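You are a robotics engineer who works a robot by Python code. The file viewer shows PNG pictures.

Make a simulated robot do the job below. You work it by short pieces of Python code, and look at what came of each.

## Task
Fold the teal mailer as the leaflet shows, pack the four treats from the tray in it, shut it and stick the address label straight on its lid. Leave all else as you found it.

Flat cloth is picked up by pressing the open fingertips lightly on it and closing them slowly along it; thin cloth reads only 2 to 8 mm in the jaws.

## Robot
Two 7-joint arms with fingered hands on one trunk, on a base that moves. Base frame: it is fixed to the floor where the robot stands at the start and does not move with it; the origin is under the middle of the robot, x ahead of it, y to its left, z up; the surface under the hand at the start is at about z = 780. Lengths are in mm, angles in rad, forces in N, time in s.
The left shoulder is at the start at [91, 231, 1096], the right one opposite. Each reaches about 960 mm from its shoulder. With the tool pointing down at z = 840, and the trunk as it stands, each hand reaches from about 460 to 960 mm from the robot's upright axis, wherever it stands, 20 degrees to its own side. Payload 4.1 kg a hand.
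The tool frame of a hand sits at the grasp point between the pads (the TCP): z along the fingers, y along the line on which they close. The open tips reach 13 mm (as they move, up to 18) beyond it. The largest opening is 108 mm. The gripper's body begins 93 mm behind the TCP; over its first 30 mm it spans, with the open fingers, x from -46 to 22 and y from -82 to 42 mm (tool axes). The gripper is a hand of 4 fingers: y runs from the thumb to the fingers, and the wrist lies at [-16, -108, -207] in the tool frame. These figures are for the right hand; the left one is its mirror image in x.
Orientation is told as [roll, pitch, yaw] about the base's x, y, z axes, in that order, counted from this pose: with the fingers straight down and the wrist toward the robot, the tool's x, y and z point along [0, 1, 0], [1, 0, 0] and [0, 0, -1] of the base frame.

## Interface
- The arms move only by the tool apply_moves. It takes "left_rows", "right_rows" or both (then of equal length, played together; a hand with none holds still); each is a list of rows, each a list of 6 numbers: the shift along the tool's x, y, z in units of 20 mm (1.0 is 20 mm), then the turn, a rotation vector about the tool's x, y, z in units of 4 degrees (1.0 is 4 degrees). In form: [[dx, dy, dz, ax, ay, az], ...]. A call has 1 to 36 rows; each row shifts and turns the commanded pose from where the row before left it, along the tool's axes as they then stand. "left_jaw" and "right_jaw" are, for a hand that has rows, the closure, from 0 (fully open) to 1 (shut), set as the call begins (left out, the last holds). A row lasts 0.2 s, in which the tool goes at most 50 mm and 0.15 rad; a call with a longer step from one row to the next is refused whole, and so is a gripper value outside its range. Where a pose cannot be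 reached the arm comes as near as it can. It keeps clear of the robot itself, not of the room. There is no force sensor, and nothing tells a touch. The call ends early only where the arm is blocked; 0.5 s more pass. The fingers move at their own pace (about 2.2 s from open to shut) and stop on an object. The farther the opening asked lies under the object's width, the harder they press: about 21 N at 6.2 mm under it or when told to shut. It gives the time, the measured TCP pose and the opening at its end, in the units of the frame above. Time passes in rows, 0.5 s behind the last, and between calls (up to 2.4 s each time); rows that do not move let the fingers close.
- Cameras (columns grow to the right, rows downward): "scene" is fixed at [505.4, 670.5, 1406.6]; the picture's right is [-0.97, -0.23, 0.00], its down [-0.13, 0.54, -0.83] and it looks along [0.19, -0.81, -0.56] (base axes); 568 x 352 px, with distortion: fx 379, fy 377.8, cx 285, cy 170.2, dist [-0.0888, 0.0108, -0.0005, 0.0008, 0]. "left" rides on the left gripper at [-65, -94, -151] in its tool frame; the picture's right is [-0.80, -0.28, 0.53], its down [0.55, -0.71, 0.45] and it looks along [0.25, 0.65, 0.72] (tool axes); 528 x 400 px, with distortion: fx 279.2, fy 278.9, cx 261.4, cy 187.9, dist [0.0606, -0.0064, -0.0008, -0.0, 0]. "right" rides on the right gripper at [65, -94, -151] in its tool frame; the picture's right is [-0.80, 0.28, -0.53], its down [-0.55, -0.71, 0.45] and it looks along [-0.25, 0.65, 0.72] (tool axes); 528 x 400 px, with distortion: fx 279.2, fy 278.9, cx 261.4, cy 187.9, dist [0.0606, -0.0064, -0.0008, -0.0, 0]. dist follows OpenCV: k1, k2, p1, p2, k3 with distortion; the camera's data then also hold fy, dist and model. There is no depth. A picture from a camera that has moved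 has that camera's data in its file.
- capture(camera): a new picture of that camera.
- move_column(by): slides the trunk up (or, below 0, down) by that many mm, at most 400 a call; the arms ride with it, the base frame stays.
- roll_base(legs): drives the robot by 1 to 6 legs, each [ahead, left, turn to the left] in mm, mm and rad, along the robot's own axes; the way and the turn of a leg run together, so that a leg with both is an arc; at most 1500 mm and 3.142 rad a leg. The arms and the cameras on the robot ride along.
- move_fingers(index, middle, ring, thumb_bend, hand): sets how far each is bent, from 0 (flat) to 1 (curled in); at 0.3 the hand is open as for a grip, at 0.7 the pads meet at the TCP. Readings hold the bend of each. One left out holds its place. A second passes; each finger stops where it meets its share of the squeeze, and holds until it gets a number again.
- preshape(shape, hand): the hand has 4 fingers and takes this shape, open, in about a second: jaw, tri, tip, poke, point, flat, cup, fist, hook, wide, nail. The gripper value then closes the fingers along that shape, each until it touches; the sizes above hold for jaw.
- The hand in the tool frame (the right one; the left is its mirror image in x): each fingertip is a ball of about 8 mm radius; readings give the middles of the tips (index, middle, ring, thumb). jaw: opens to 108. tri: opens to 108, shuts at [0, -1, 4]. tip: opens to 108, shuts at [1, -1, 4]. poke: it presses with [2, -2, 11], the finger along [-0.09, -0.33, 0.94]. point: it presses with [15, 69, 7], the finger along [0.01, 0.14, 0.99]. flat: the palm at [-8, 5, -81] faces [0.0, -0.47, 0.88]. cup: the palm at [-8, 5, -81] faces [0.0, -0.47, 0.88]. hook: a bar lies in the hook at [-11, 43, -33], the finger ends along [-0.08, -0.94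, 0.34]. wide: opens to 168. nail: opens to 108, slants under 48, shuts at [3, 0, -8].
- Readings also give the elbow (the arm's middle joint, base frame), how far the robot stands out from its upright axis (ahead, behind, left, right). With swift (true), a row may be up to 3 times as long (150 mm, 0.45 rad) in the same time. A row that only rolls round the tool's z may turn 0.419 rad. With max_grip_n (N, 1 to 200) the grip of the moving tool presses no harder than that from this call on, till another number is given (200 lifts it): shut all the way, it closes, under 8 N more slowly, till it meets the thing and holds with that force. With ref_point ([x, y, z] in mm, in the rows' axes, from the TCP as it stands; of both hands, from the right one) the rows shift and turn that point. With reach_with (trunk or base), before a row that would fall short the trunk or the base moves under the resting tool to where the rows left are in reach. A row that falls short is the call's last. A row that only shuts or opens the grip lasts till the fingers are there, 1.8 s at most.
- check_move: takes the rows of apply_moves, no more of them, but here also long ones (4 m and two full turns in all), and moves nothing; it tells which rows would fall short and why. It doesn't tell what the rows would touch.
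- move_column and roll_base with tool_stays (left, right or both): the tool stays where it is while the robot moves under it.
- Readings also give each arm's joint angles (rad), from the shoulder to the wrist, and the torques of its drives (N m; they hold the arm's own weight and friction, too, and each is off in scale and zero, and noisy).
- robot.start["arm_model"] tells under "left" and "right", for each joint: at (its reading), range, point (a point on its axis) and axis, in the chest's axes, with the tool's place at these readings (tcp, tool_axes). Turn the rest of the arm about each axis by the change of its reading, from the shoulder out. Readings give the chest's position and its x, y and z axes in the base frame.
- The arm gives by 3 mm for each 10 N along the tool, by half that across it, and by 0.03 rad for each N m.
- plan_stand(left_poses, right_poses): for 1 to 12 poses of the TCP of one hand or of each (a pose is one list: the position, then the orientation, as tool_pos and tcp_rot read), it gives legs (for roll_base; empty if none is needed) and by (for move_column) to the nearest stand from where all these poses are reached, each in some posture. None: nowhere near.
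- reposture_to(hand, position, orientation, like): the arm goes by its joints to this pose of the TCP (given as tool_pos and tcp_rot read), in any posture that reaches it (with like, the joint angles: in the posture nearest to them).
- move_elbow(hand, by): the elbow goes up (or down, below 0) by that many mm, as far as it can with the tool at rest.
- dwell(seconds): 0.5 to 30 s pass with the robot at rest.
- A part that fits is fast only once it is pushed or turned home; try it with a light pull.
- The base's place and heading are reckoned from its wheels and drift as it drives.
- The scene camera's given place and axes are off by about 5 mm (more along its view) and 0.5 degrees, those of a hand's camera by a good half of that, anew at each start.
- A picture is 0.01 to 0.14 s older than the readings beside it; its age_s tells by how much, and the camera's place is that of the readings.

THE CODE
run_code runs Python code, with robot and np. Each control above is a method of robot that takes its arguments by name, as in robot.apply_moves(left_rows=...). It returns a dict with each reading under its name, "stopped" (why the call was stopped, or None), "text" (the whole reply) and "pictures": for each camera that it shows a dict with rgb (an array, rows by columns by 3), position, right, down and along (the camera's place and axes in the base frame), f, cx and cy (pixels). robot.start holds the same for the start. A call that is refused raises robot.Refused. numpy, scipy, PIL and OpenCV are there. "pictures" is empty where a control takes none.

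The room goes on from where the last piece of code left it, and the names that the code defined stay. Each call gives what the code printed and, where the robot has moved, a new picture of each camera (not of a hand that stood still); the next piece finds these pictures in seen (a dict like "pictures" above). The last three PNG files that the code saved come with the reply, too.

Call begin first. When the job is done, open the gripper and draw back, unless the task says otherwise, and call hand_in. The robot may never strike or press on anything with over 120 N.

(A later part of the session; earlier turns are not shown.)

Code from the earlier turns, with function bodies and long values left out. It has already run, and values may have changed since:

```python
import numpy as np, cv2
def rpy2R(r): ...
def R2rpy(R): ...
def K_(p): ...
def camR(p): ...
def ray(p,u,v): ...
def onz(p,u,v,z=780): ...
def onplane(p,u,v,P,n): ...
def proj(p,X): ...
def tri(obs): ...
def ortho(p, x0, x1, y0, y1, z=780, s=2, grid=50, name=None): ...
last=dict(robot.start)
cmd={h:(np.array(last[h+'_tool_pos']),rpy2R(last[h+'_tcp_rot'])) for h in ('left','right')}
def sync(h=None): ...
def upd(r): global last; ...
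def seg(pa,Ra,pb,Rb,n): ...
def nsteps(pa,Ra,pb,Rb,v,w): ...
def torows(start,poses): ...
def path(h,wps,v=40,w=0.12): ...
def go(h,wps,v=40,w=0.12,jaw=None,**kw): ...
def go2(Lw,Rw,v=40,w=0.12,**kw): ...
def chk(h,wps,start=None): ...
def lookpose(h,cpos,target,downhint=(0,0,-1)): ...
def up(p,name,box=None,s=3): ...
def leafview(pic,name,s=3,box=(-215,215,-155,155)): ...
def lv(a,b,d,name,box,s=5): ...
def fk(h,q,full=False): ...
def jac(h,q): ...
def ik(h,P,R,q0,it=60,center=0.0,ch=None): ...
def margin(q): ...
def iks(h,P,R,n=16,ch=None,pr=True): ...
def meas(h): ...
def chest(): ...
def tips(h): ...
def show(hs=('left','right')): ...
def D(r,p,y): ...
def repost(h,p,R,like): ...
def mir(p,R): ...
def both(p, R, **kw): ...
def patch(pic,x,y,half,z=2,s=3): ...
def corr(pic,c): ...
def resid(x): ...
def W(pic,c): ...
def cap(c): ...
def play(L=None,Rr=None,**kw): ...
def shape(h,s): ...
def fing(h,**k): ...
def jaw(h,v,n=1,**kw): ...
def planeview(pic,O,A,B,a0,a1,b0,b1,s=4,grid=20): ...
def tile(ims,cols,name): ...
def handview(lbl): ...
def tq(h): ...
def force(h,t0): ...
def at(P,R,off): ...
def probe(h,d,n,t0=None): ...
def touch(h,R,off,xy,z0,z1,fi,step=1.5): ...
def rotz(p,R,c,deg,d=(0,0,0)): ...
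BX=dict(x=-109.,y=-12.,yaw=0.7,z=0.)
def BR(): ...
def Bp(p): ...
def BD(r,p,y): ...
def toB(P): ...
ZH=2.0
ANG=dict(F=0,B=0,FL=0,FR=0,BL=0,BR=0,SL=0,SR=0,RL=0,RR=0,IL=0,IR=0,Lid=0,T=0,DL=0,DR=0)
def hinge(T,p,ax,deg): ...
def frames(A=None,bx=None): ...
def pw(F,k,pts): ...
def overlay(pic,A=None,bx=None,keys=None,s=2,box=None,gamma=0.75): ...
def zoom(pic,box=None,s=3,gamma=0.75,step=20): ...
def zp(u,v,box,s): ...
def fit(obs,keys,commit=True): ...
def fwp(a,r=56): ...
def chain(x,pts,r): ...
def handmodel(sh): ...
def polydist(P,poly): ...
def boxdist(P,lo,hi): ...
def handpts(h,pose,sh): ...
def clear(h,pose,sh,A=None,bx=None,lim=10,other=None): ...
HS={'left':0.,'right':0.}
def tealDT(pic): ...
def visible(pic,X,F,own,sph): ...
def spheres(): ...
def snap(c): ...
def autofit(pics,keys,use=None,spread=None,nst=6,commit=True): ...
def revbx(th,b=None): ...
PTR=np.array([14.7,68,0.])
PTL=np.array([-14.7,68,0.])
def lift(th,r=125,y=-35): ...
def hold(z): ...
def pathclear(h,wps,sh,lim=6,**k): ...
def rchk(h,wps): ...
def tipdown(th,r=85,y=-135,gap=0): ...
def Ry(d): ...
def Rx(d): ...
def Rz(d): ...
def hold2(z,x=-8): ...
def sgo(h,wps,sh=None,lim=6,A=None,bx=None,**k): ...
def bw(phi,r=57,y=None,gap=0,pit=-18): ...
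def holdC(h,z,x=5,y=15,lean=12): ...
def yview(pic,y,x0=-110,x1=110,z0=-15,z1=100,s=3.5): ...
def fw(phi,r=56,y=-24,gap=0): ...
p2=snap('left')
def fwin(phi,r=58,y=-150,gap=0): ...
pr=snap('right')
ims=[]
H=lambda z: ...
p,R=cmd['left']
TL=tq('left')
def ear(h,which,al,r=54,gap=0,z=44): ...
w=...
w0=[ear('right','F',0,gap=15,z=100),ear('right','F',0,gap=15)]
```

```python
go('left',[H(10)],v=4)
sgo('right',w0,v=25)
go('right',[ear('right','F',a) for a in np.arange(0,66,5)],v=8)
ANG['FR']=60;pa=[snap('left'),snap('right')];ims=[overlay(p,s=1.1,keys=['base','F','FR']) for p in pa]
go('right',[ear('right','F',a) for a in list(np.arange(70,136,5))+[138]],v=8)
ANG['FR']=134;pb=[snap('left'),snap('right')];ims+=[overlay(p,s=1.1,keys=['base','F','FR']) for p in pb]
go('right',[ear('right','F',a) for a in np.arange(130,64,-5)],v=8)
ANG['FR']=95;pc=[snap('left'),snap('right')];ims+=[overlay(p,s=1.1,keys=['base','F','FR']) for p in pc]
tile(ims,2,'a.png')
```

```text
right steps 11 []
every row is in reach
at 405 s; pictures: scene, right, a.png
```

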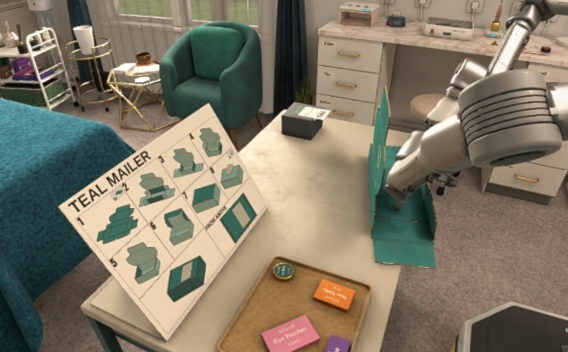

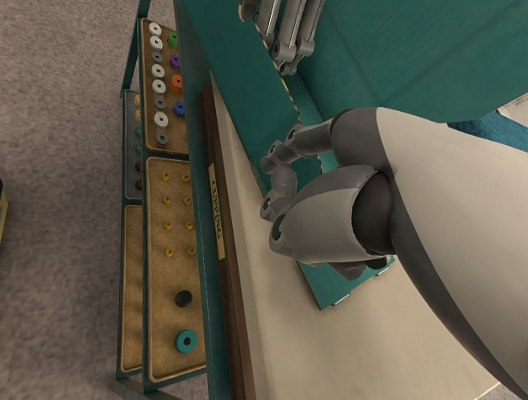

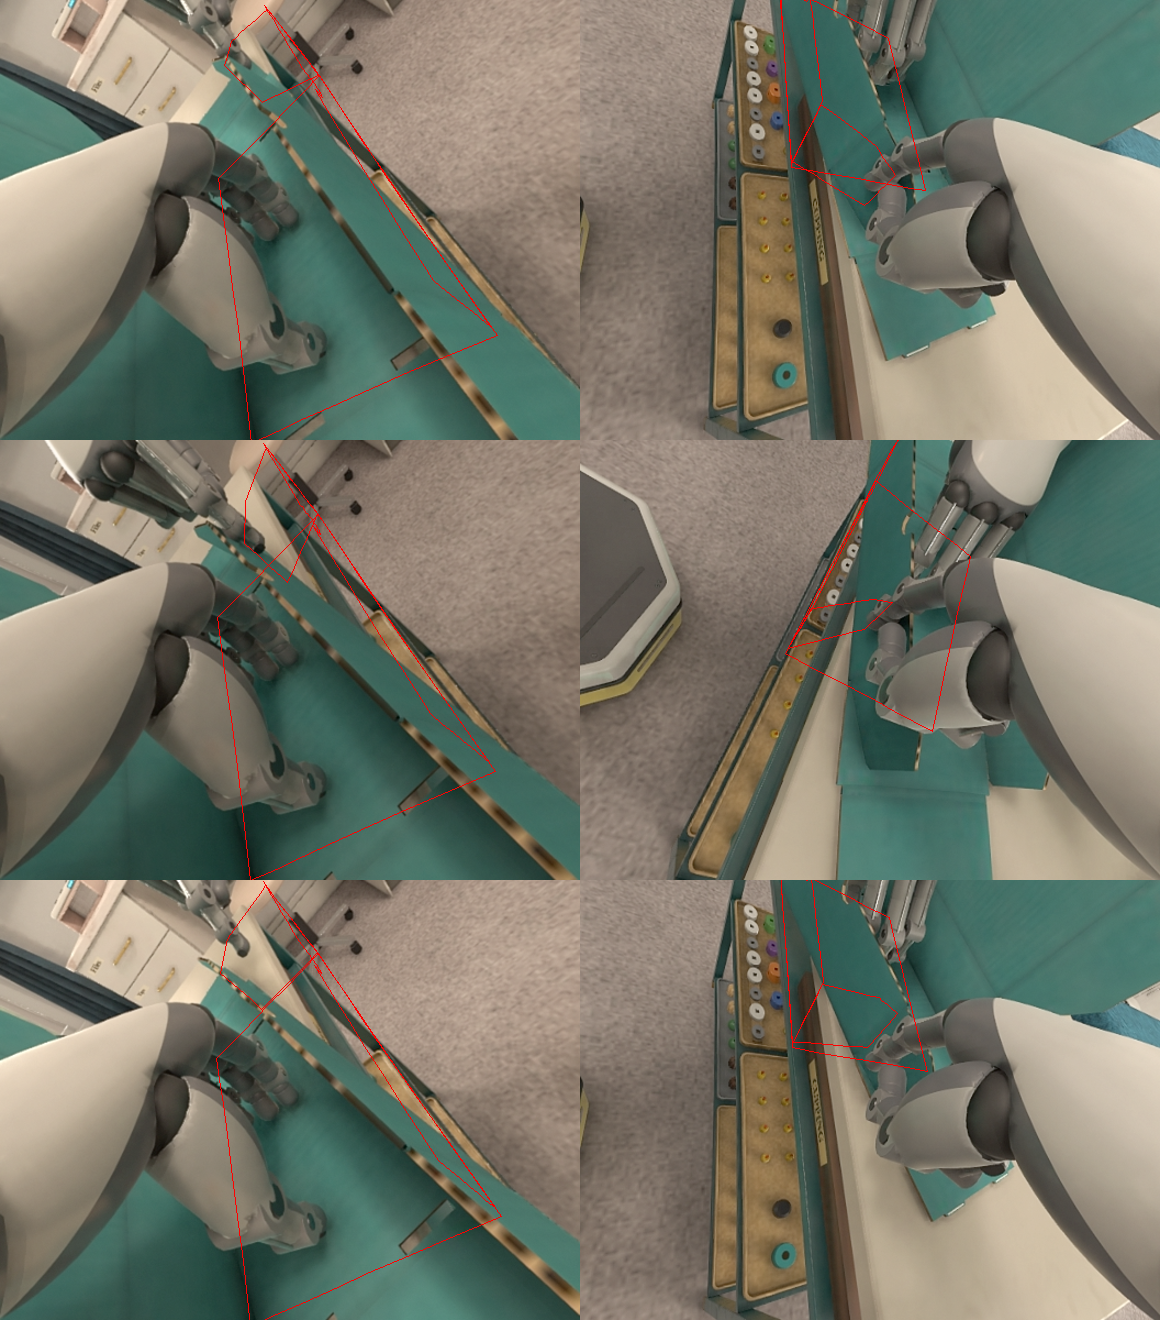

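```python
p,R=cmd['right'];go('right',[(p+[-15,-15,0],R),(p+[-30,-40,90],R),((-210,-280,140),BD(0,-10,70))],v=20)
ANG.update(FR=0,F=100);BX['yaw']=10
ps=[snap('left'),snap('right'),snap('scene')];autofit(ps,['x','y','yaw','B','Lid','F','FR'],nst=10,spread=dict(yaw=4,x=10,y=10))
tile([overlay(p,s=1.4) for p in ps[:2]],2,'a.png');show()
```

```text
{'x': -131.1, 'y': -21.2, 'yaw': 14.4, 'B': 94.3, 'Lid': -4.3, 'F': 97.9, 'FR': 1.8} n 840 inl 0.68
left pos [-147.7    8.7   16.7] rpy [  9.9  -1.4 -90.1] err [ 2.8 -0.2  6.7] [-1.1  0.1  0.1] w 65.0 elb [-269.  367.  427.] q [ 1.3   0.67 -2.    1.5  -0.71  0.14  1.75]
right pos [-209.8 -280.5  142. ] rpy [  0.1 -10.1  67.8] err [ 0.2 -0.5  2. ] [0.1 0.1 0. ] w 103.8 elb [-425. -553.  593.] q [ 1.65  1.37 -2.45  2.16  1.03  0.21  0.16]
t 407.5 stopped None
at 407 s; pictures: scene, right, a.png
```

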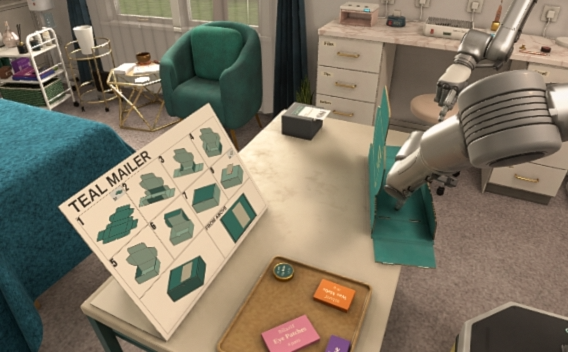

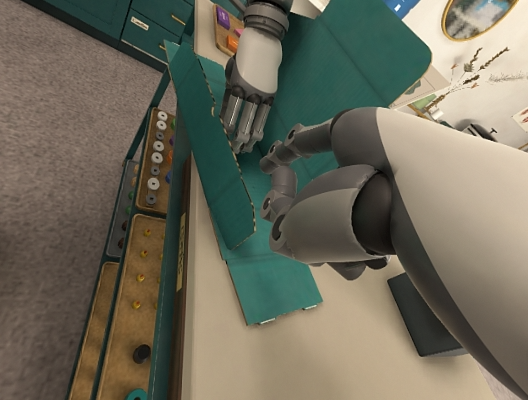

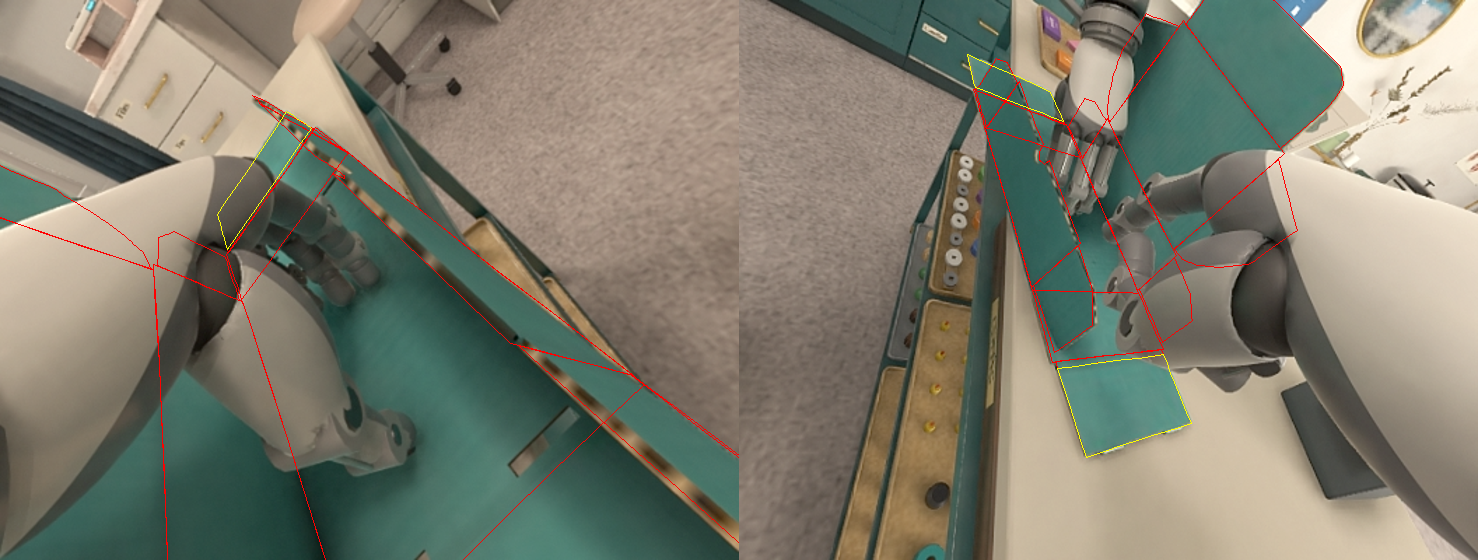

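```python
print(toB(tips('left')).round(1))
# pivot from the two poses
p0=np.array([-152.3,-36.1]);p1=np.array([BX['x'],BX['y']]);Q=Rz(BX['yaw']+2.2)[:2,:2]
piv=np.linalg.solve(np.eye(2)-Q,p1-Q@p0);print('pivot',piv,toB([*piv,0]))
S=at(Bp((82,-225,7.5)),BD(0,5,60),PTR)
sgo('right',[(S[0]+[0,0,90],S[1]),(S[0]+[0,0,12],S[1])])
TR=tq('right');go('right',[S],v=4);print(force('right',TR),tips('right')[0])
S2=at(Bp((71.5,-225,7.5)),BD(0,5,60),PTR)
go('right',[S2]+[rotz(*S2,(*piv,0),-a) for a in (3,6,9,12,14.4)],v=6)
p,R=cmd['right'];sgo('right',[(p+[8,0,30],R),(p+[-20,-20,130],R)],sh=False)
BX.update(x=-150,y=-35,yaw=0)
ps=[snap('left'),snap('right')];autofit(ps,['x','y','yaw','B','Lid','F','FR'],nst=6)
tile([overlay(p,s=1.4) for p in ps[:2]],2,'a.png');show()
```

```text
[[-26.1  -4.5  12.4]
 [ -8.8  -8.2  15.3]
 [  7.5 -12.9  23. ]
 [  6.2  70.9  13.6]]
pivot [-192.52238577   43.87439789] [-43.26278043  78.37140081   0.        ]
right steps 25 []
every row is in reach
[ 1.55796398  0.70054611 -1.46443059] [   6.22730053 -218.82467772    7.49928917]
every row is in reach
{'x': -142.5, 'y': -18.9, 'yaw': 3.9, 'B': 175.6, 'Lid': -266.1, 'F': 86.5, 'FR': -1.6} n 369 inl 0.26
left pos [-148.2    8.1   16.6] rpy [  9.9  -1.4 -90.2] err [ 2.3 -0.8  6.6] [-1.1  0.1  0. ] w 64.7 elb [-268.  368.  425.] q [ 1.3   0.67 -2.    1.5  -0.71  0.14  1.76]
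right pos [-121.7 -346.   144.9] rpy [-0.3  5.  59.9] err [-3.  -0.5  1.5] [-0.1 -0.3 -0.1] w 0.2 elb [-394. -535.  583.] q [ 1.59  1.29 -2.33  1.65 -0.24  0.38  1.59]
t 416.5 stopped None
at 416 s; pictures: scene, right, a.png
```

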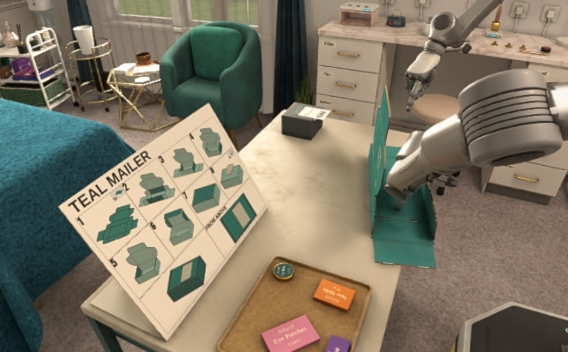

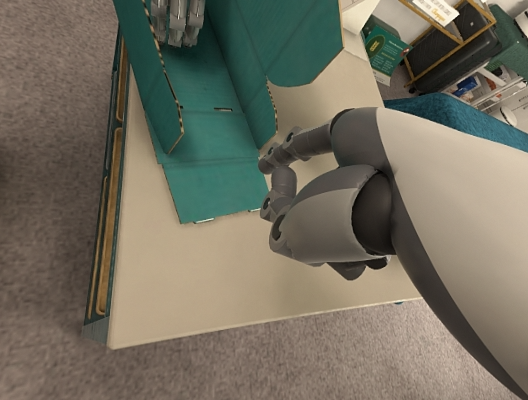

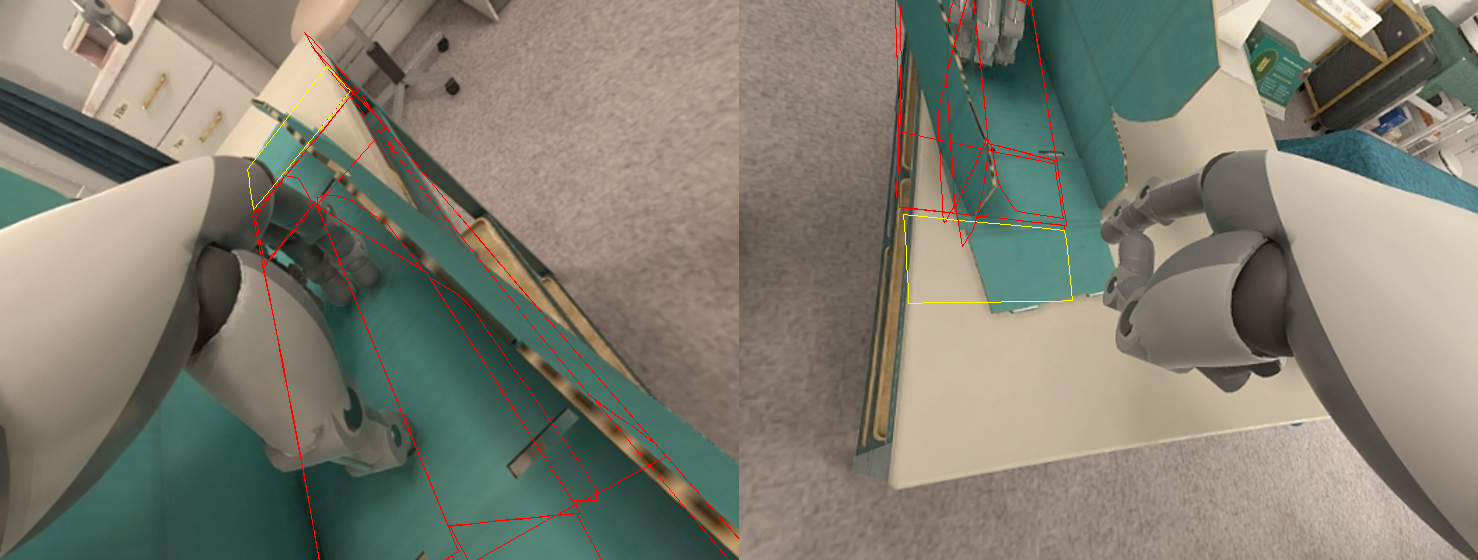

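```python
BX.update(x=-131.1,y=-21.2,yaw=14.4);ANG.update(B=94,Lid=-2,F=98,FR=2)
_af=autofit
def autofit(pics,keys,**k):
    a,b=dict(ANG),dict(BX);_af(pics,keys,**k)
    if any(abs(ANG[q]-a[q])>35 for q in ANG) or any(abs(BX[q]-b.get(q,0))>40 for q in BX): print('FIT REJECTED');ANG.update(a);BX.clear();BX.update(b)
p,R=cmd['left'];go('left',[(p+[0,0,25],R),(p+[10,5,30],BR()@Ry(-10)@D(0,0,-88))],v=10)
ps=[snap('left'),snap('right')];autofit(ps,['x','y','yaw','B','Lid','F'],nst=2)
S=at(Bp((84,-225,10)),BD(0,5,60),PTR)
sgo('right',[(S[0]+[0,0,60],S[1]),(S[0]+[0,0,6],S[1])])
TR=tq('right');go('right',[S],v=4);probe('right',(0,0,-1.5),5,TR)
```

```text
{'x': -131.2, 'y': -20.8, 'yaw': 14.3, 'B': 94.2, 'Lid': -4.6, 'F': 97.6} n 435 inl 0.61
right steps 18 []
every row is in reach
[   1.8 -287.2   14.4] err [-0.5  0.1  0.9] idx [   5.4 -219.3    8.9] th [   0.7 -248.6   42.2] F [ 0.8  0.6 -1.2]
[   1.8 -287.2   12.9] err [-1.9 -1.2  1.8] idx [   4.  -220.5    8.3] th [  -0.7 -249.9   41.6] F [ 0.9  0.5 -0.9]
[   1.8 -287.2   11.4] err [-0.9 -0.4  1.6] idx [   4.9 -219.7    6.6] th [ 2.000e-01 -2.491e+02  3.990e+01] F [0.9 0.7 0.1]
[   1.8 -287.2    9.9] err [-0.6 -0.9  1.4] idx [   5.5 -219.     6. ] th [   0.5 -249.7   38.2] F [-0.7  0.2  2.2]
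[   1.8 -287.2    8.4] err [-0.5 -0.8  2.4] idx [   5.1 -218.7    5.6] th [   0.4 -249.7   37.9] F [-1.7  0.2  4.3]
at 424 s; pictures: scene, right, left
```

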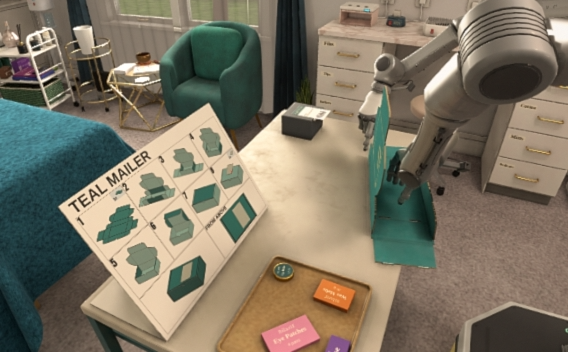

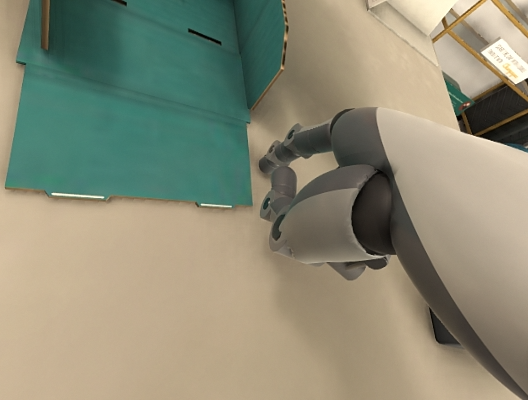

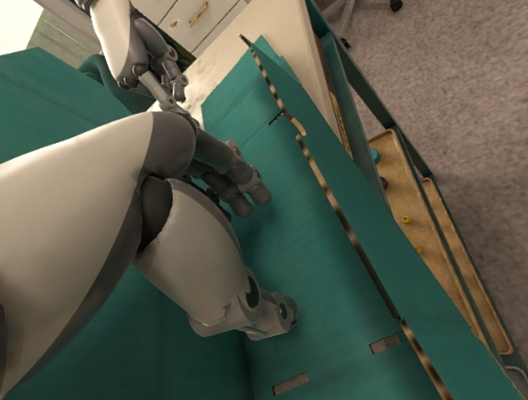

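```python
p,R=cmd['right'];go('right',[(p+[-12,-3,0.5],R),(p+[-62,-15,0.5],R)],v=6)
p,R=cmd['right'];go('right',[(p+[8,0,30],R),(p+[-20,-10,110],R)])
BX.update(x=-145,y=-25,yaw=4)
ps=[snap('left'),snap('right'),snap('scene')];autofit(ps,['x','y','yaw','B','Lid','F'],nst=8,spread=dict(yaw=4,x=8,y=8,B=3,Lid=3,F=3))
tile([overlay(p,s=1.4) for p in ps[:2]],2,'a.png');show()
```

```text
{'x': -148.8, 'y': -16.0, 'yaw': 4.4, 'B': 91.6, 'Lid': -0.0, 'F': 98.1} n 937 inl 0.68
left pos [-141.    14.4   41.7] rpy [ 10.   -0.4 -73.7] err [-0.5  0.5  1.7] [-0.1  0.  -0.1] w 64.8 elb [-248.  331.  502.] q [ 1.54  0.62 -2.29  1.66 -0.55 -0.19  2.03]
right pos [ -82.6 -312.   121.7] rpy [-0.1  5.3 74.1] err [-2.4  0.2  2.8] [-0.3 -0.  -0.2] w 0.1 elb [-349. -502.  538.] q [ 1.49  1.13 -2.19  1.42 -0.28  0.59  1.48]
t 428.7 stopped None
at 429 s; pictures: scene, right, a.png
```

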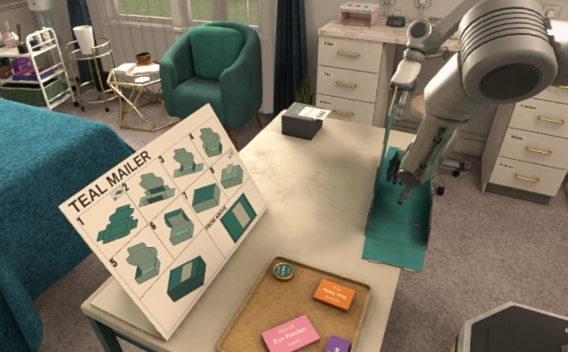

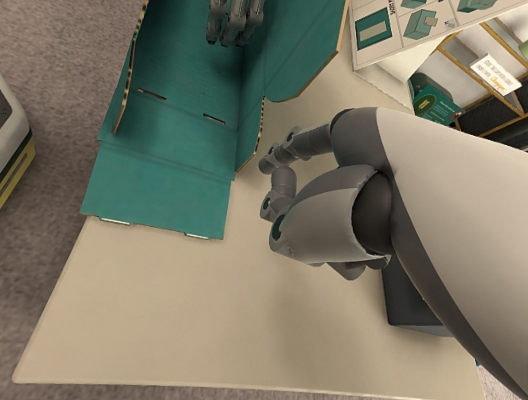

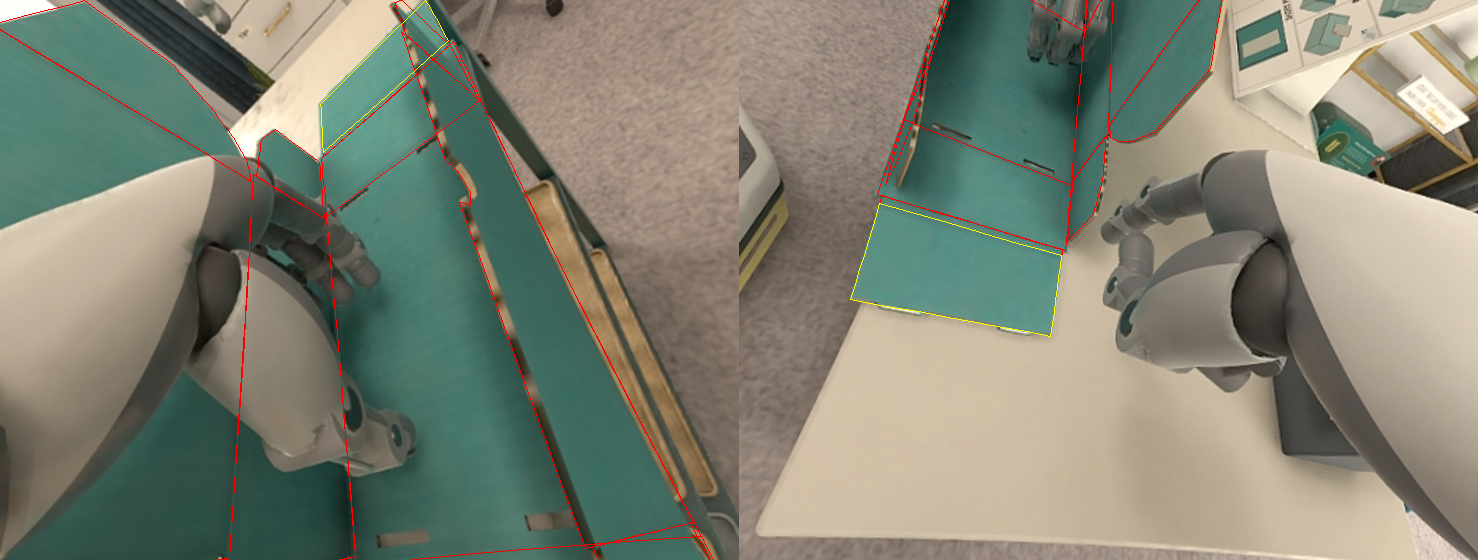

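```python
ANG['FR']=12;HS['left']=0.
def holdW(h,z,x=-10,y=35):
    s=1 if h=='left' else -1
    return (Bp((x,y*s,z)),BD(0,-1,-89*s))
sgo('left',[holdW('left',42)],jaw=0.0);upd(robot.dwell(seconds=0.7));go('left',[holdW('left',24)],v=10);TL=tq('left');go('left',[holdW('left',8.5)],v=4);print(force('left',TL),toB(tips('left')).round(1));show(['left'])
sgo('right',[at(Bp((-35,-110,110)),BD(0,5,95),PTR),fwin(100,y=-95,gap=10)])
go('right',[fwin(a,y=-95) for a in np.arange(100,81,-2)],v=5);go('right',[fwin(90,y=-95,gap=10)],v=5)
ANG['F']=85
pr=snap('right');autofit([pr],['F','FR'],use=['F','FR'],nst=3);overlay(pr,s=2).save('a.png')
```

```text
left steps 4 []
every row is in reach
[-1.15724365  1.77925238 10.1780996 ] [[-17.  -26.2   9.6]
 [  1.4 -27.9   9.9]
 [ 20.6 -27.5  14.3]
 [ -2.6  95.3   8.6]]
left pos [-160.4   17.    12.2] rpy [  0.2  -1.6 -84.5] err [ 1.1 -1.1  3.7] [-0.6 -0.3  0.2] w 104.6 elb [-274.  376.  422.] q [ 1.29  0.68 -2.    1.49 -0.59  0.22  1.8 ]
t 433.1 stopped None
right steps 17 []
every row is in reach
{'F': 86.0, 'FR': 8.1} n 79 inl 0.8
at 439 s; pictures: scene, right, left, a.png
```

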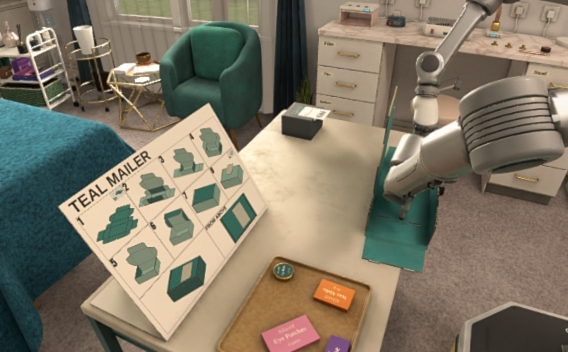

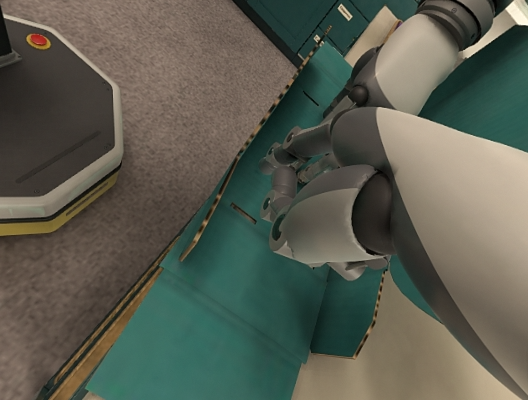

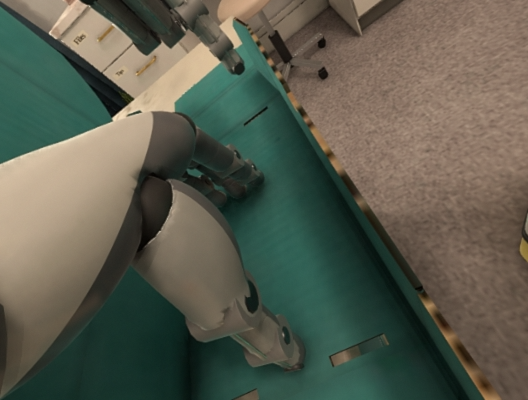

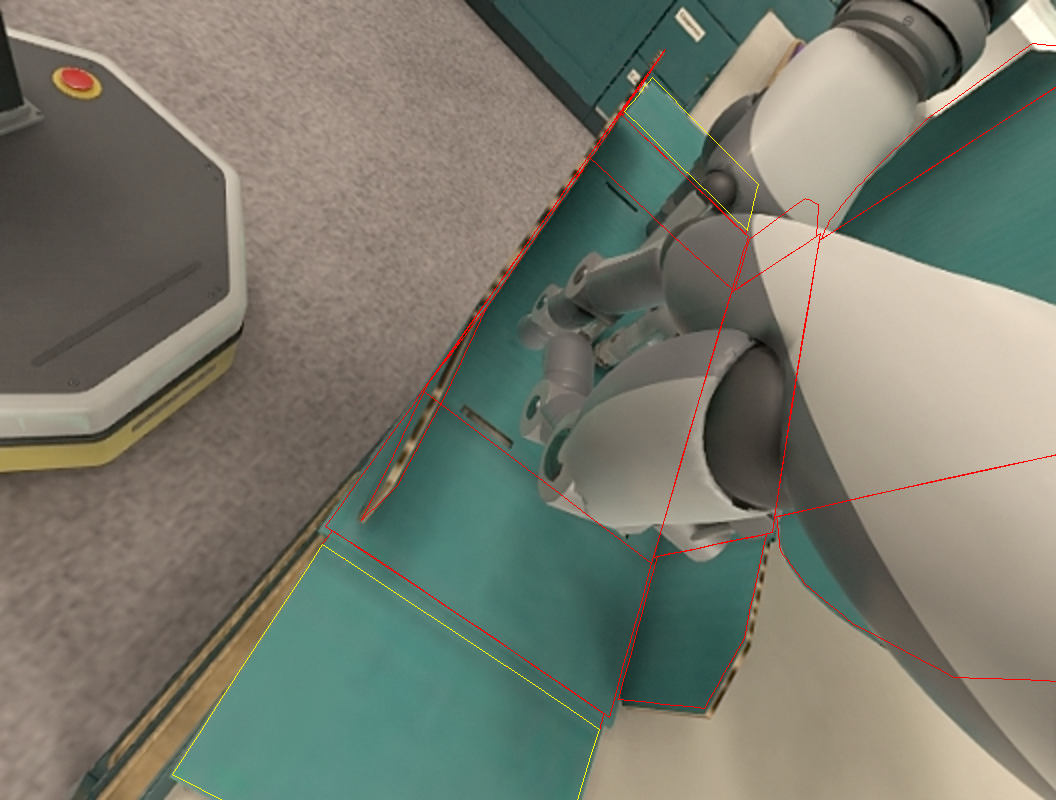

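```python
go('left',[holdW('left',5.5)],v=4);print(force('left',TL))
def ear(h,which,al,r=56,gap=0,z=None):
    s=-1 if h=='right' else 1;e=-1 if which=='F' else 1;a=np.radians(al)
    if z is None: z=13 if which=='F' else np.interp(al,[0,60,100],[13,13,42])
    d=np.array([-e*np.sin(a),s*np.cos(a),0]);n=np.array([e*np.cos(a),s*np.sin(a),0])
    P=np.array([e*71.5,110*s,z])+r*d+(8.0+gap)*n
    if which=='F': yaw=np.interp(al,[0,135],[30,85]);pit=np.interp(al,[0,135],[-8,-5]);ln=0
    else: yaw=np.interp(al,[0,60,135],[108,95,78]);pit=np.interp(al,[0,60,135],[-10,-8,0]);ln=np.interp(al,[0,30,70,135],[-5,0,15,26])
    return at(Bp(P),BR()@Ry(-ln)@D(0,pit,-s*yaw),PTR if h=='right' else PTL)
p,R=cmd['right']
sgo('right',[(p+[0,-20,60],R),ear('right','F',0,gap=15,z=110),ear('right','F',0,gap=10)],v=25)
TR=tq('right')
for al in (10,25,40):
    go('right',[ear('right','F',a) for a in np.arange(al-10,al+1,5)],v=8);print(al,force('right',TR).round(1),last['right_fingertips'][0])
ANG['FR']=38;ps=[snap('left'),snap('right')];tile([overlay(p,s=1.4,keys=['base','F','FR','SR']) for p in ps],2,'a.png')
```

```text
[-2.27591153  4.50281349 21.76610914]
right steps 30 []
every row is in reach
10 [-1.6  0.2  1.8] [14.7, 66.3, -0.2]
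25 [-5.5 -1.2  2. ] [14.9, 66.8, 0.8]
40 [-4.9  0.1 -1.4] [14.8, 67.2, 0.1]
at 448 s; pictures: scene, right, a.png
```

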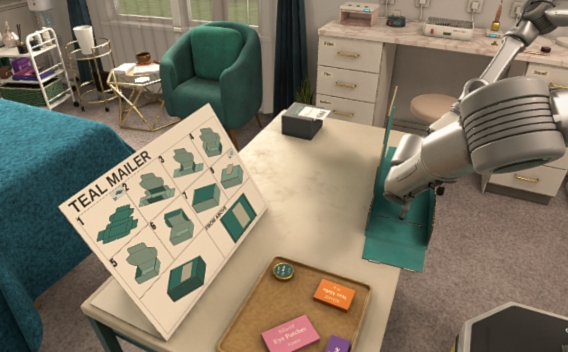

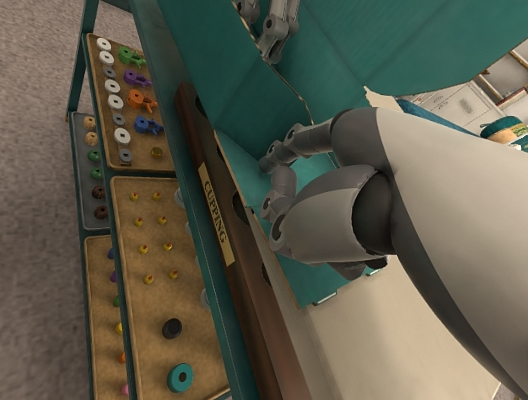

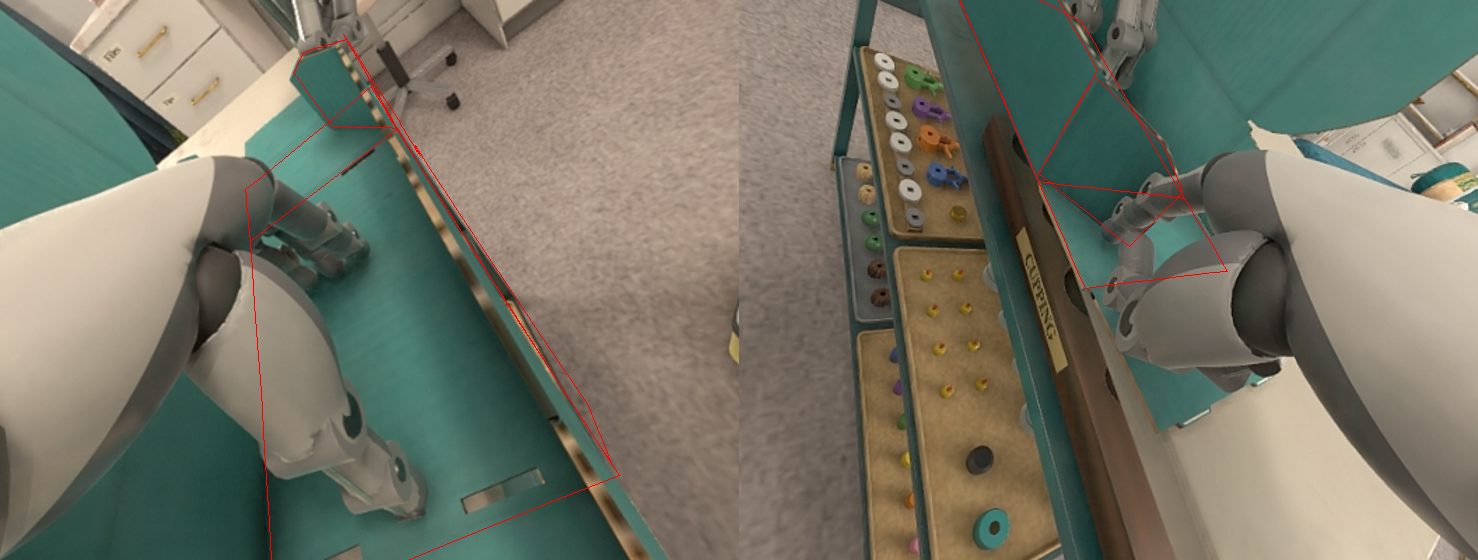

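```python
go('right',[ear('right','F',a) for a in np.arange(45,96,5)],v=8)
ANG['FR']=93;ps=[snap('left'),snap('right')];ims=[overlay(p,s=1.1,keys=['base','F','FR']) for p in ps]
go('right',[ear('right','F',a) for a in list(np.arange(100,136,5))],v=8)
ANG['FR']=133;ps=[snap('left'),snap('right')];ims+=[overlay(p,s=1.1,keys=['base','F','FR']) for p in ps]
go('right',[ear('right','F',a) for a in np.arange(130,69,-5)],v=8)
ANG['FR']=95;ps=[snap('left'),snap('right')];ims+=[overlay(p,s=1.1,keys=['base','F','FR']) for p in ps]
tile(ims,2,'a.png')
```

```text
at 456 s; pictures: scene, right, a.png
```

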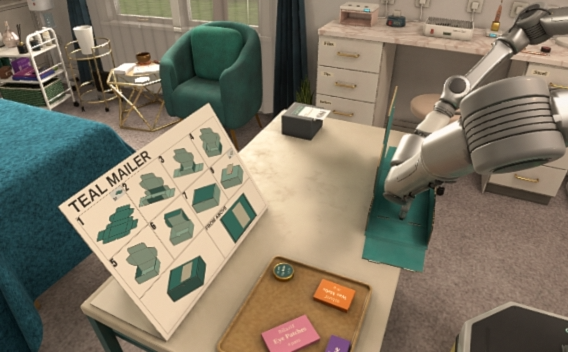

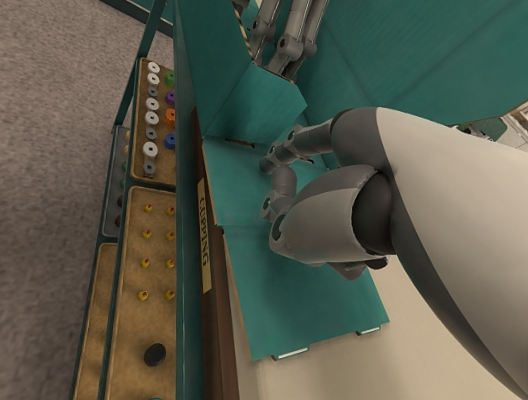

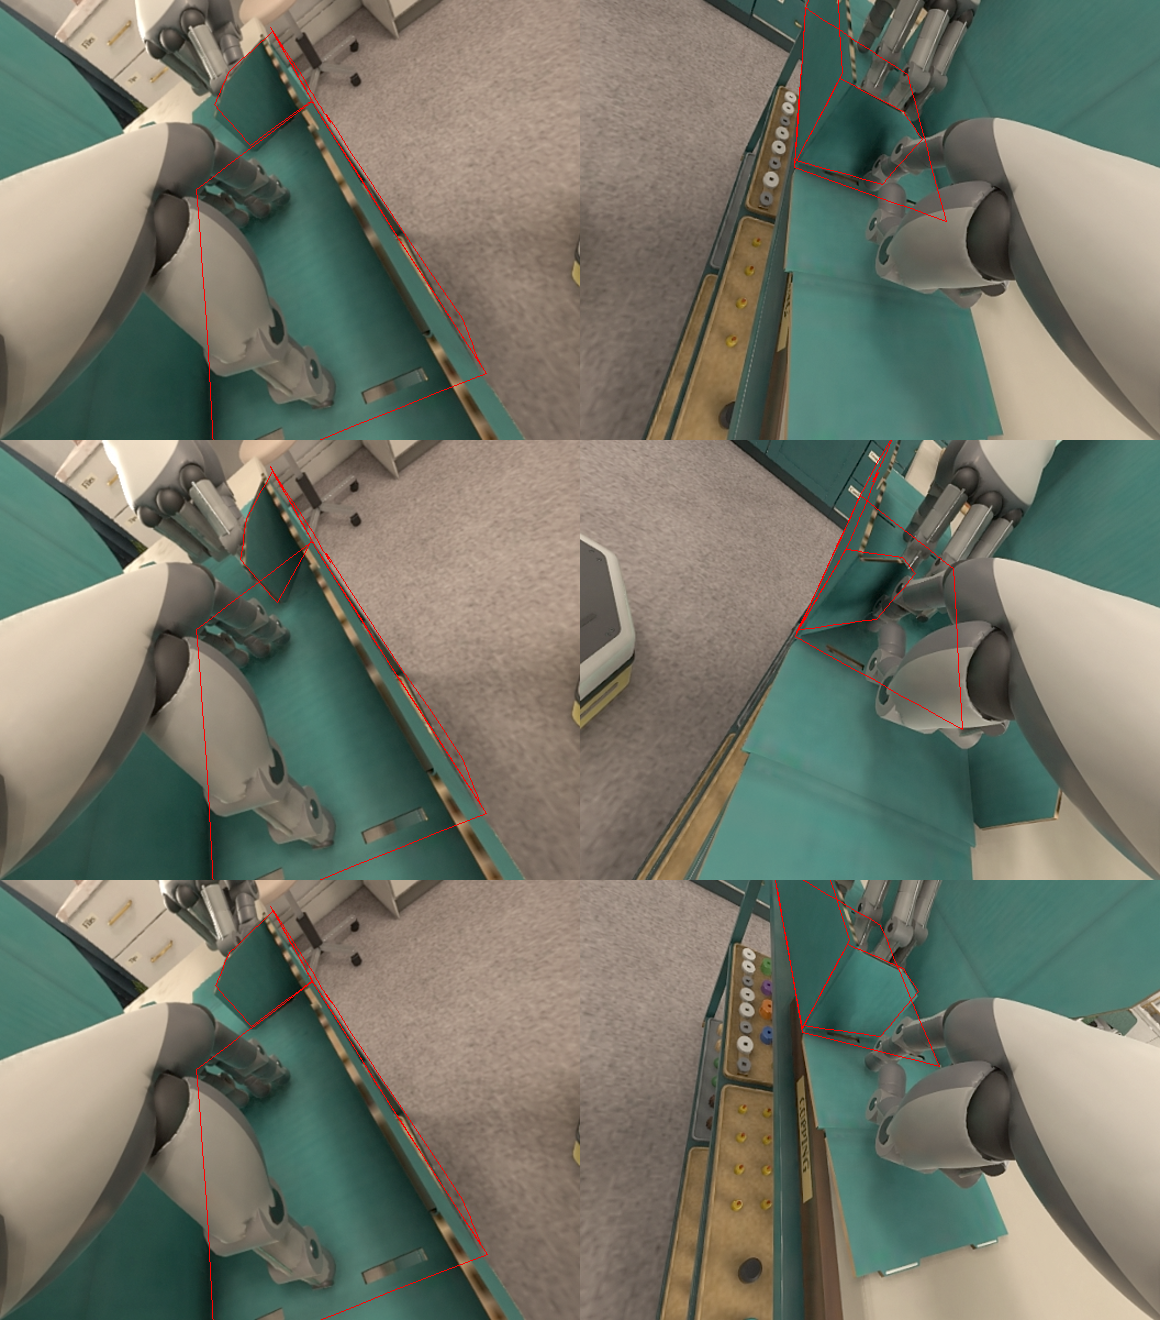

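```python
ANG.update(FR=96,F=89,B=91)
for al in (0,20,45,70,90,110,135): print(al,clear('right',ear('right','B',al),'point',{'BR':al},lim=8,other=(meas('left'),0.)))
E0=ear('right','B',0,gap=12)
w=[at(Bp((0,-215,35)),BD(0,-8,85),PTR),at(Bp((92,-215,25)),E0[1],PTR),E0]
sgo('right',w,v=20);rchk('right',[ear('right','B',a) for a in (0,45,90,135)])
ps=[snap('left'),snap('right')];autofit(ps,['x','y','yaw','B','Lid'],nst=2)
go('right',[ear('right','B',a) for a in np.arange(0,41,5)],v=8)
ANG['BR']=38;ps=[snap('left'),snap('right')];tile([overlay(p,s=1.4,keys=['base','B','BR','SR','DR']) for p in ps],2,'a.png')
```

```text
0 index/BR:-2 index/SR:4 index/table:5
20 index/BR:-2 index/SR:2 index/table:5
45 index/BR:-2 index/SR:1 index/table:5
70 index/BR:-1
90 index/BR:-2
110 index/BR:-2 index/FR:6
135 index/BR:-2
right steps 24 [(0, 'index/SR:4'), (23, 'index/table:5')]
right hand would fall short: row 5, 6, 7 (row 5: the arm is stretched; short by 8.0 mm and 0.035 rad; the last pose is in reach with the trunk moved by -150.0 mm; with reach_with the robot looks for a place from which the rows are in reach)
Traceback (most recent call last):
  File "code83", line 6, in <module>
    sgo('right',w,v=20);rchk('right',[ear('right','B',a) for a in (0,45,90,135)])
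    ~~~^^^^^^^^^^^^^^^^
  File "code61", line 4, in sgo
    if not rchk(h,wps): raise RuntimeError('not in reach')
                        ^^^^^^^^^^^^^^^^^^^^^^^^^^^^^^^^^^
RuntimeError: not in reach
at 456 s; pictures: scene
```

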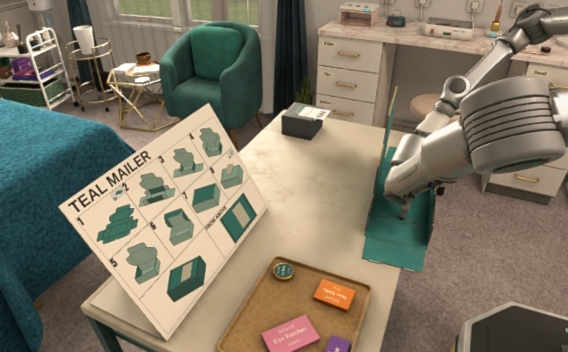

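```python
go('left',[holdW('left',30)],v=6);go('right',[w[0]],v=20)
r=upd(robot.move_column(by=-170,tool_stays='both'));print(r['stopped']);show();sync()
go('left',[holdW('left',24)],v=10);TL=tq('left');go('left',[holdW('left',6.5)],v=4);print(force('left',TL))
sgo('right',w[1:],v=20);rchk('right',[ear('right','B',a) for a in (0,45,90,135)])
ps=[snap('left'),snap('right')];autofit(ps,['x','y','yaw','B','Lid'],nst=2)
tile([overlay(p,s=1.4) for p in ps],2,'a.png')
```

```text
None
left pos [-162.1   18.1   31.6] rpy [  0.1  -1.2 -84.6] err [-0.6 -0.   1.6] [-0.2 -0.1  0.1] w 107.8 elb [-281.  393.  415.] q [ 1.7   0.86 -2.08  1.76 -0.56  0.31  2.02]
right pos [-119.  -297.    29.9] rpy [ 0.2 -7.8 89.3] err [-0.4  0.9  4.4] [-0.1  0.2 -0. ] w 0.0 elb [-412. -554.  293.] q [ 1.02  1.25 -1.32  1.4  -0.7   1.06  1.55]
t 463.3 stopped None
[-0.10680088  0.49420853 17.27821274]
right steps 15 [(14, 'index/table:5')]
right hand would fall short: row 3, 4 (row 3: the arm is stretched; short by 14.0 mm and 0.052 rad; another posture of the arm reaches the last pose; with reach_with the robot looks for a place from which the rows are in reach)
Traceback (most recent call last):
  File "code84", line 5, in <module>
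    sgo('right',w[1:],v=20);rchk('right',[ear('right','B',a) for a in (0,45,90,135)])
    ~~~^^^^^^^^^^^^^^^^^^^^
  File "code61", line 4, in sgo
    if not rchk(h,wps): raise RuntimeError('not in reach')
                        ^^^^^^^^^^^^^^^^^^^^^^^^^^^^^^^^^^
RuntimeError: not in reach
at 465 s; pictures: scene, right, left
```

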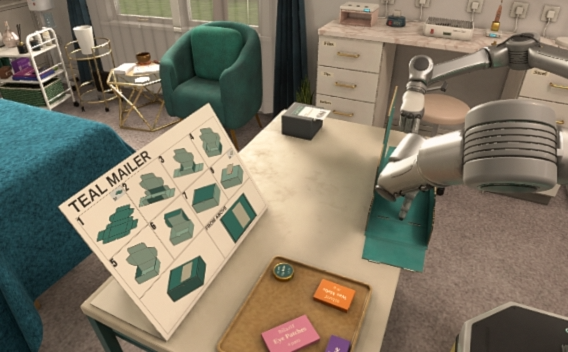

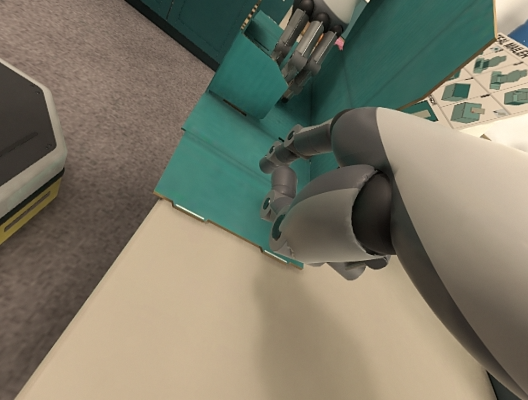

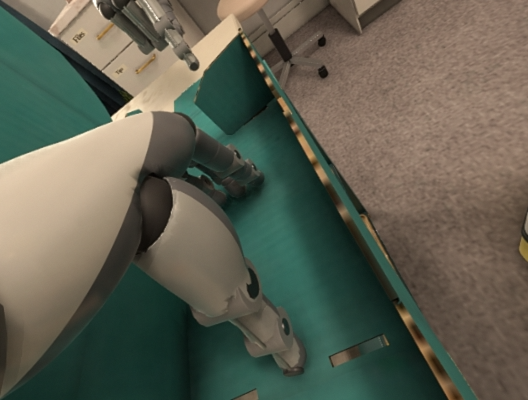

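```python
go('left',[holdW('left',36)],v=6)
r=upd(robot.move_column(by=60,tool_stays='both'))
r=upd(robot.roll_base(legs=[[80,0,0]],tool_stays='both'));print(r['stopped']);show();sync()
ps=[snap('left'),snap('right')];autofit(ps,['x','y','yaw','B','Lid','F','FR'],nst=2)
go('left',[holdW('left',24)],v=10);TL=tq('left');go('left',[holdW('left',6.5)],v=4);print(force('left',TL))
E0=ear('right','B',0,gap=12);w=[at(Bp((92,-215,25)),E0[1],PTR),E0]
sgo('right',w,v=20);rchk('right',[ear('right','B',a) for a in (0,45,90,135)])
ps=[snap('left'),snap('right')]
tile([overlay(p,s=1.4) for p in ps],2,'a.png')
```

```text
None
left pos [-158.    17.3   36.3] rpy [ -0.2  -0.7 -84.6] err [ 3.5 -0.8  0.3] [0.3 0.3 0.1] w 105.9 elb [-193.  375.  468.] q [ 1.7   0.81 -2.23  1.96 -0.64  0.04  2.08]
right pos [-117.5 -300.1   27.6] rpy [ 0.1 -7.8 89.2] err [ 1.5 -3.1 -2.3] [-0.  -0.1 -0.1] w 0.0 elb [-381. -585.  340.] q [ 0.84  1.35 -1.31  1.64 -0.74  0.87  1.51]
t 470.4 stopped None
{'x': -147.3, 'y': -17.7, 'yaw': 4.2, 'B': 94.8, 'Lid': -5.4, 'F': 92.2, 'FR': 99.5} n 437 inl 0.64
[-0.35302206  1.44158384 19.13906207]
right steps 15 [(14, 'index/table:5')]
every row is in reach
every row is in reach
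at 476 s; pictures: scene, right, a.png
```

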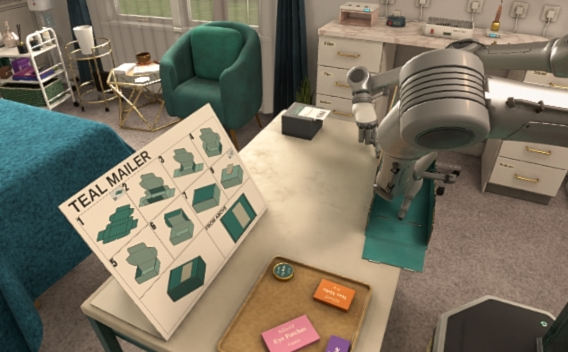

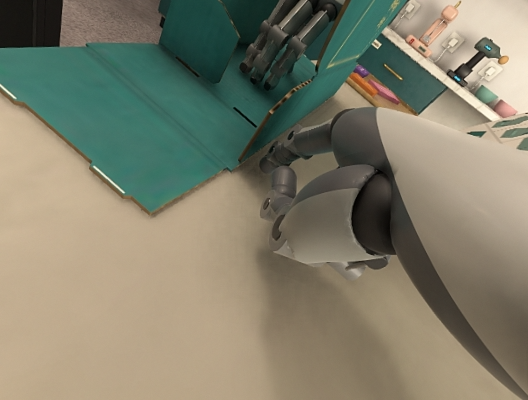

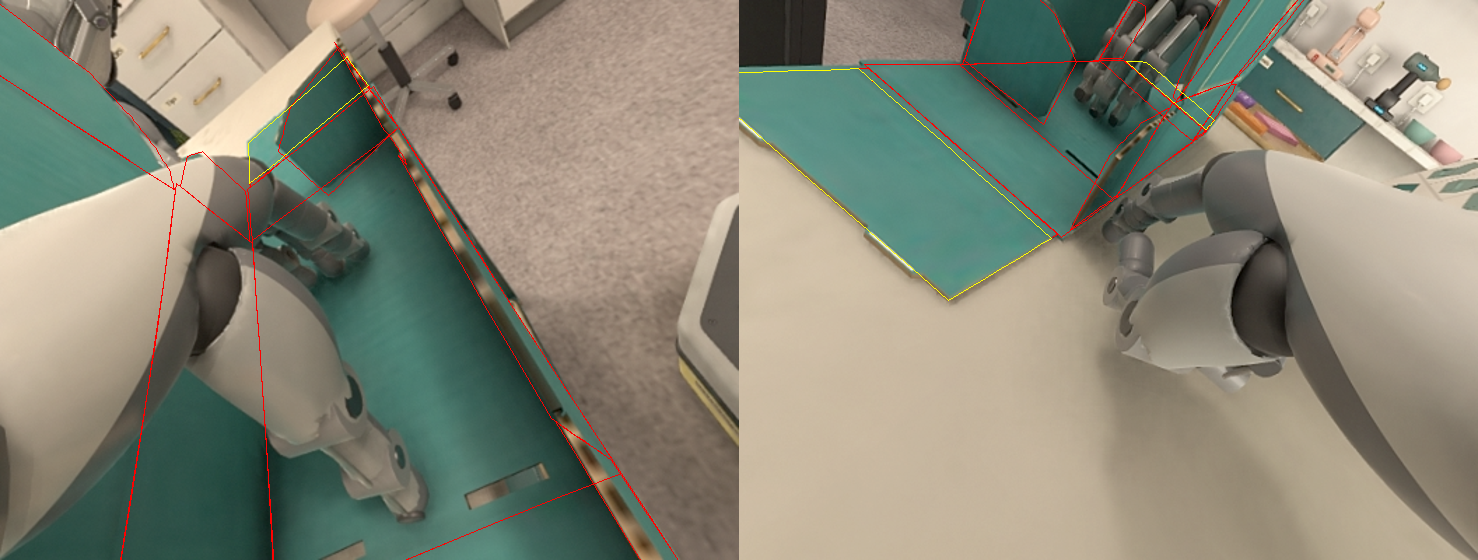

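```python
ANG.update(B=92,Lid=-2,F=90,FR=97)
go('right',[ear('right','B',0)],v=6);TR=tq('right')
for al in (15,30,45):
    go('right',[ear('right','B',a) for a in np.arange(al-10,al+1,5)],v=8);print(al,force('right',TR).round(1),last['right_fingertips'][0],(meas('right')[0]-cmd['right'][0]).round(1))
ANG['BR']=42;ps=[snap('left'),snap('right')];tile([overlay(p,s=1.4,keys=['base','B','BR','SR','DR']) for p in ps],2,'a.png')
```

```text
15 [ 2.7  0.2 -0.6] [15.6, 67.2, -0.2] [-2.6  1.8  1.9]
30 [ 3.7  0.9 -0.9] [16.0, 67.3, -0.1] [0.  2.  0.2]
45 [ 5.8  2.3 -0.9] [15.7, 67.9, 0.6] [-0.   0.7  0.5]
at 481 s; pictures: scene, right, a.png
```

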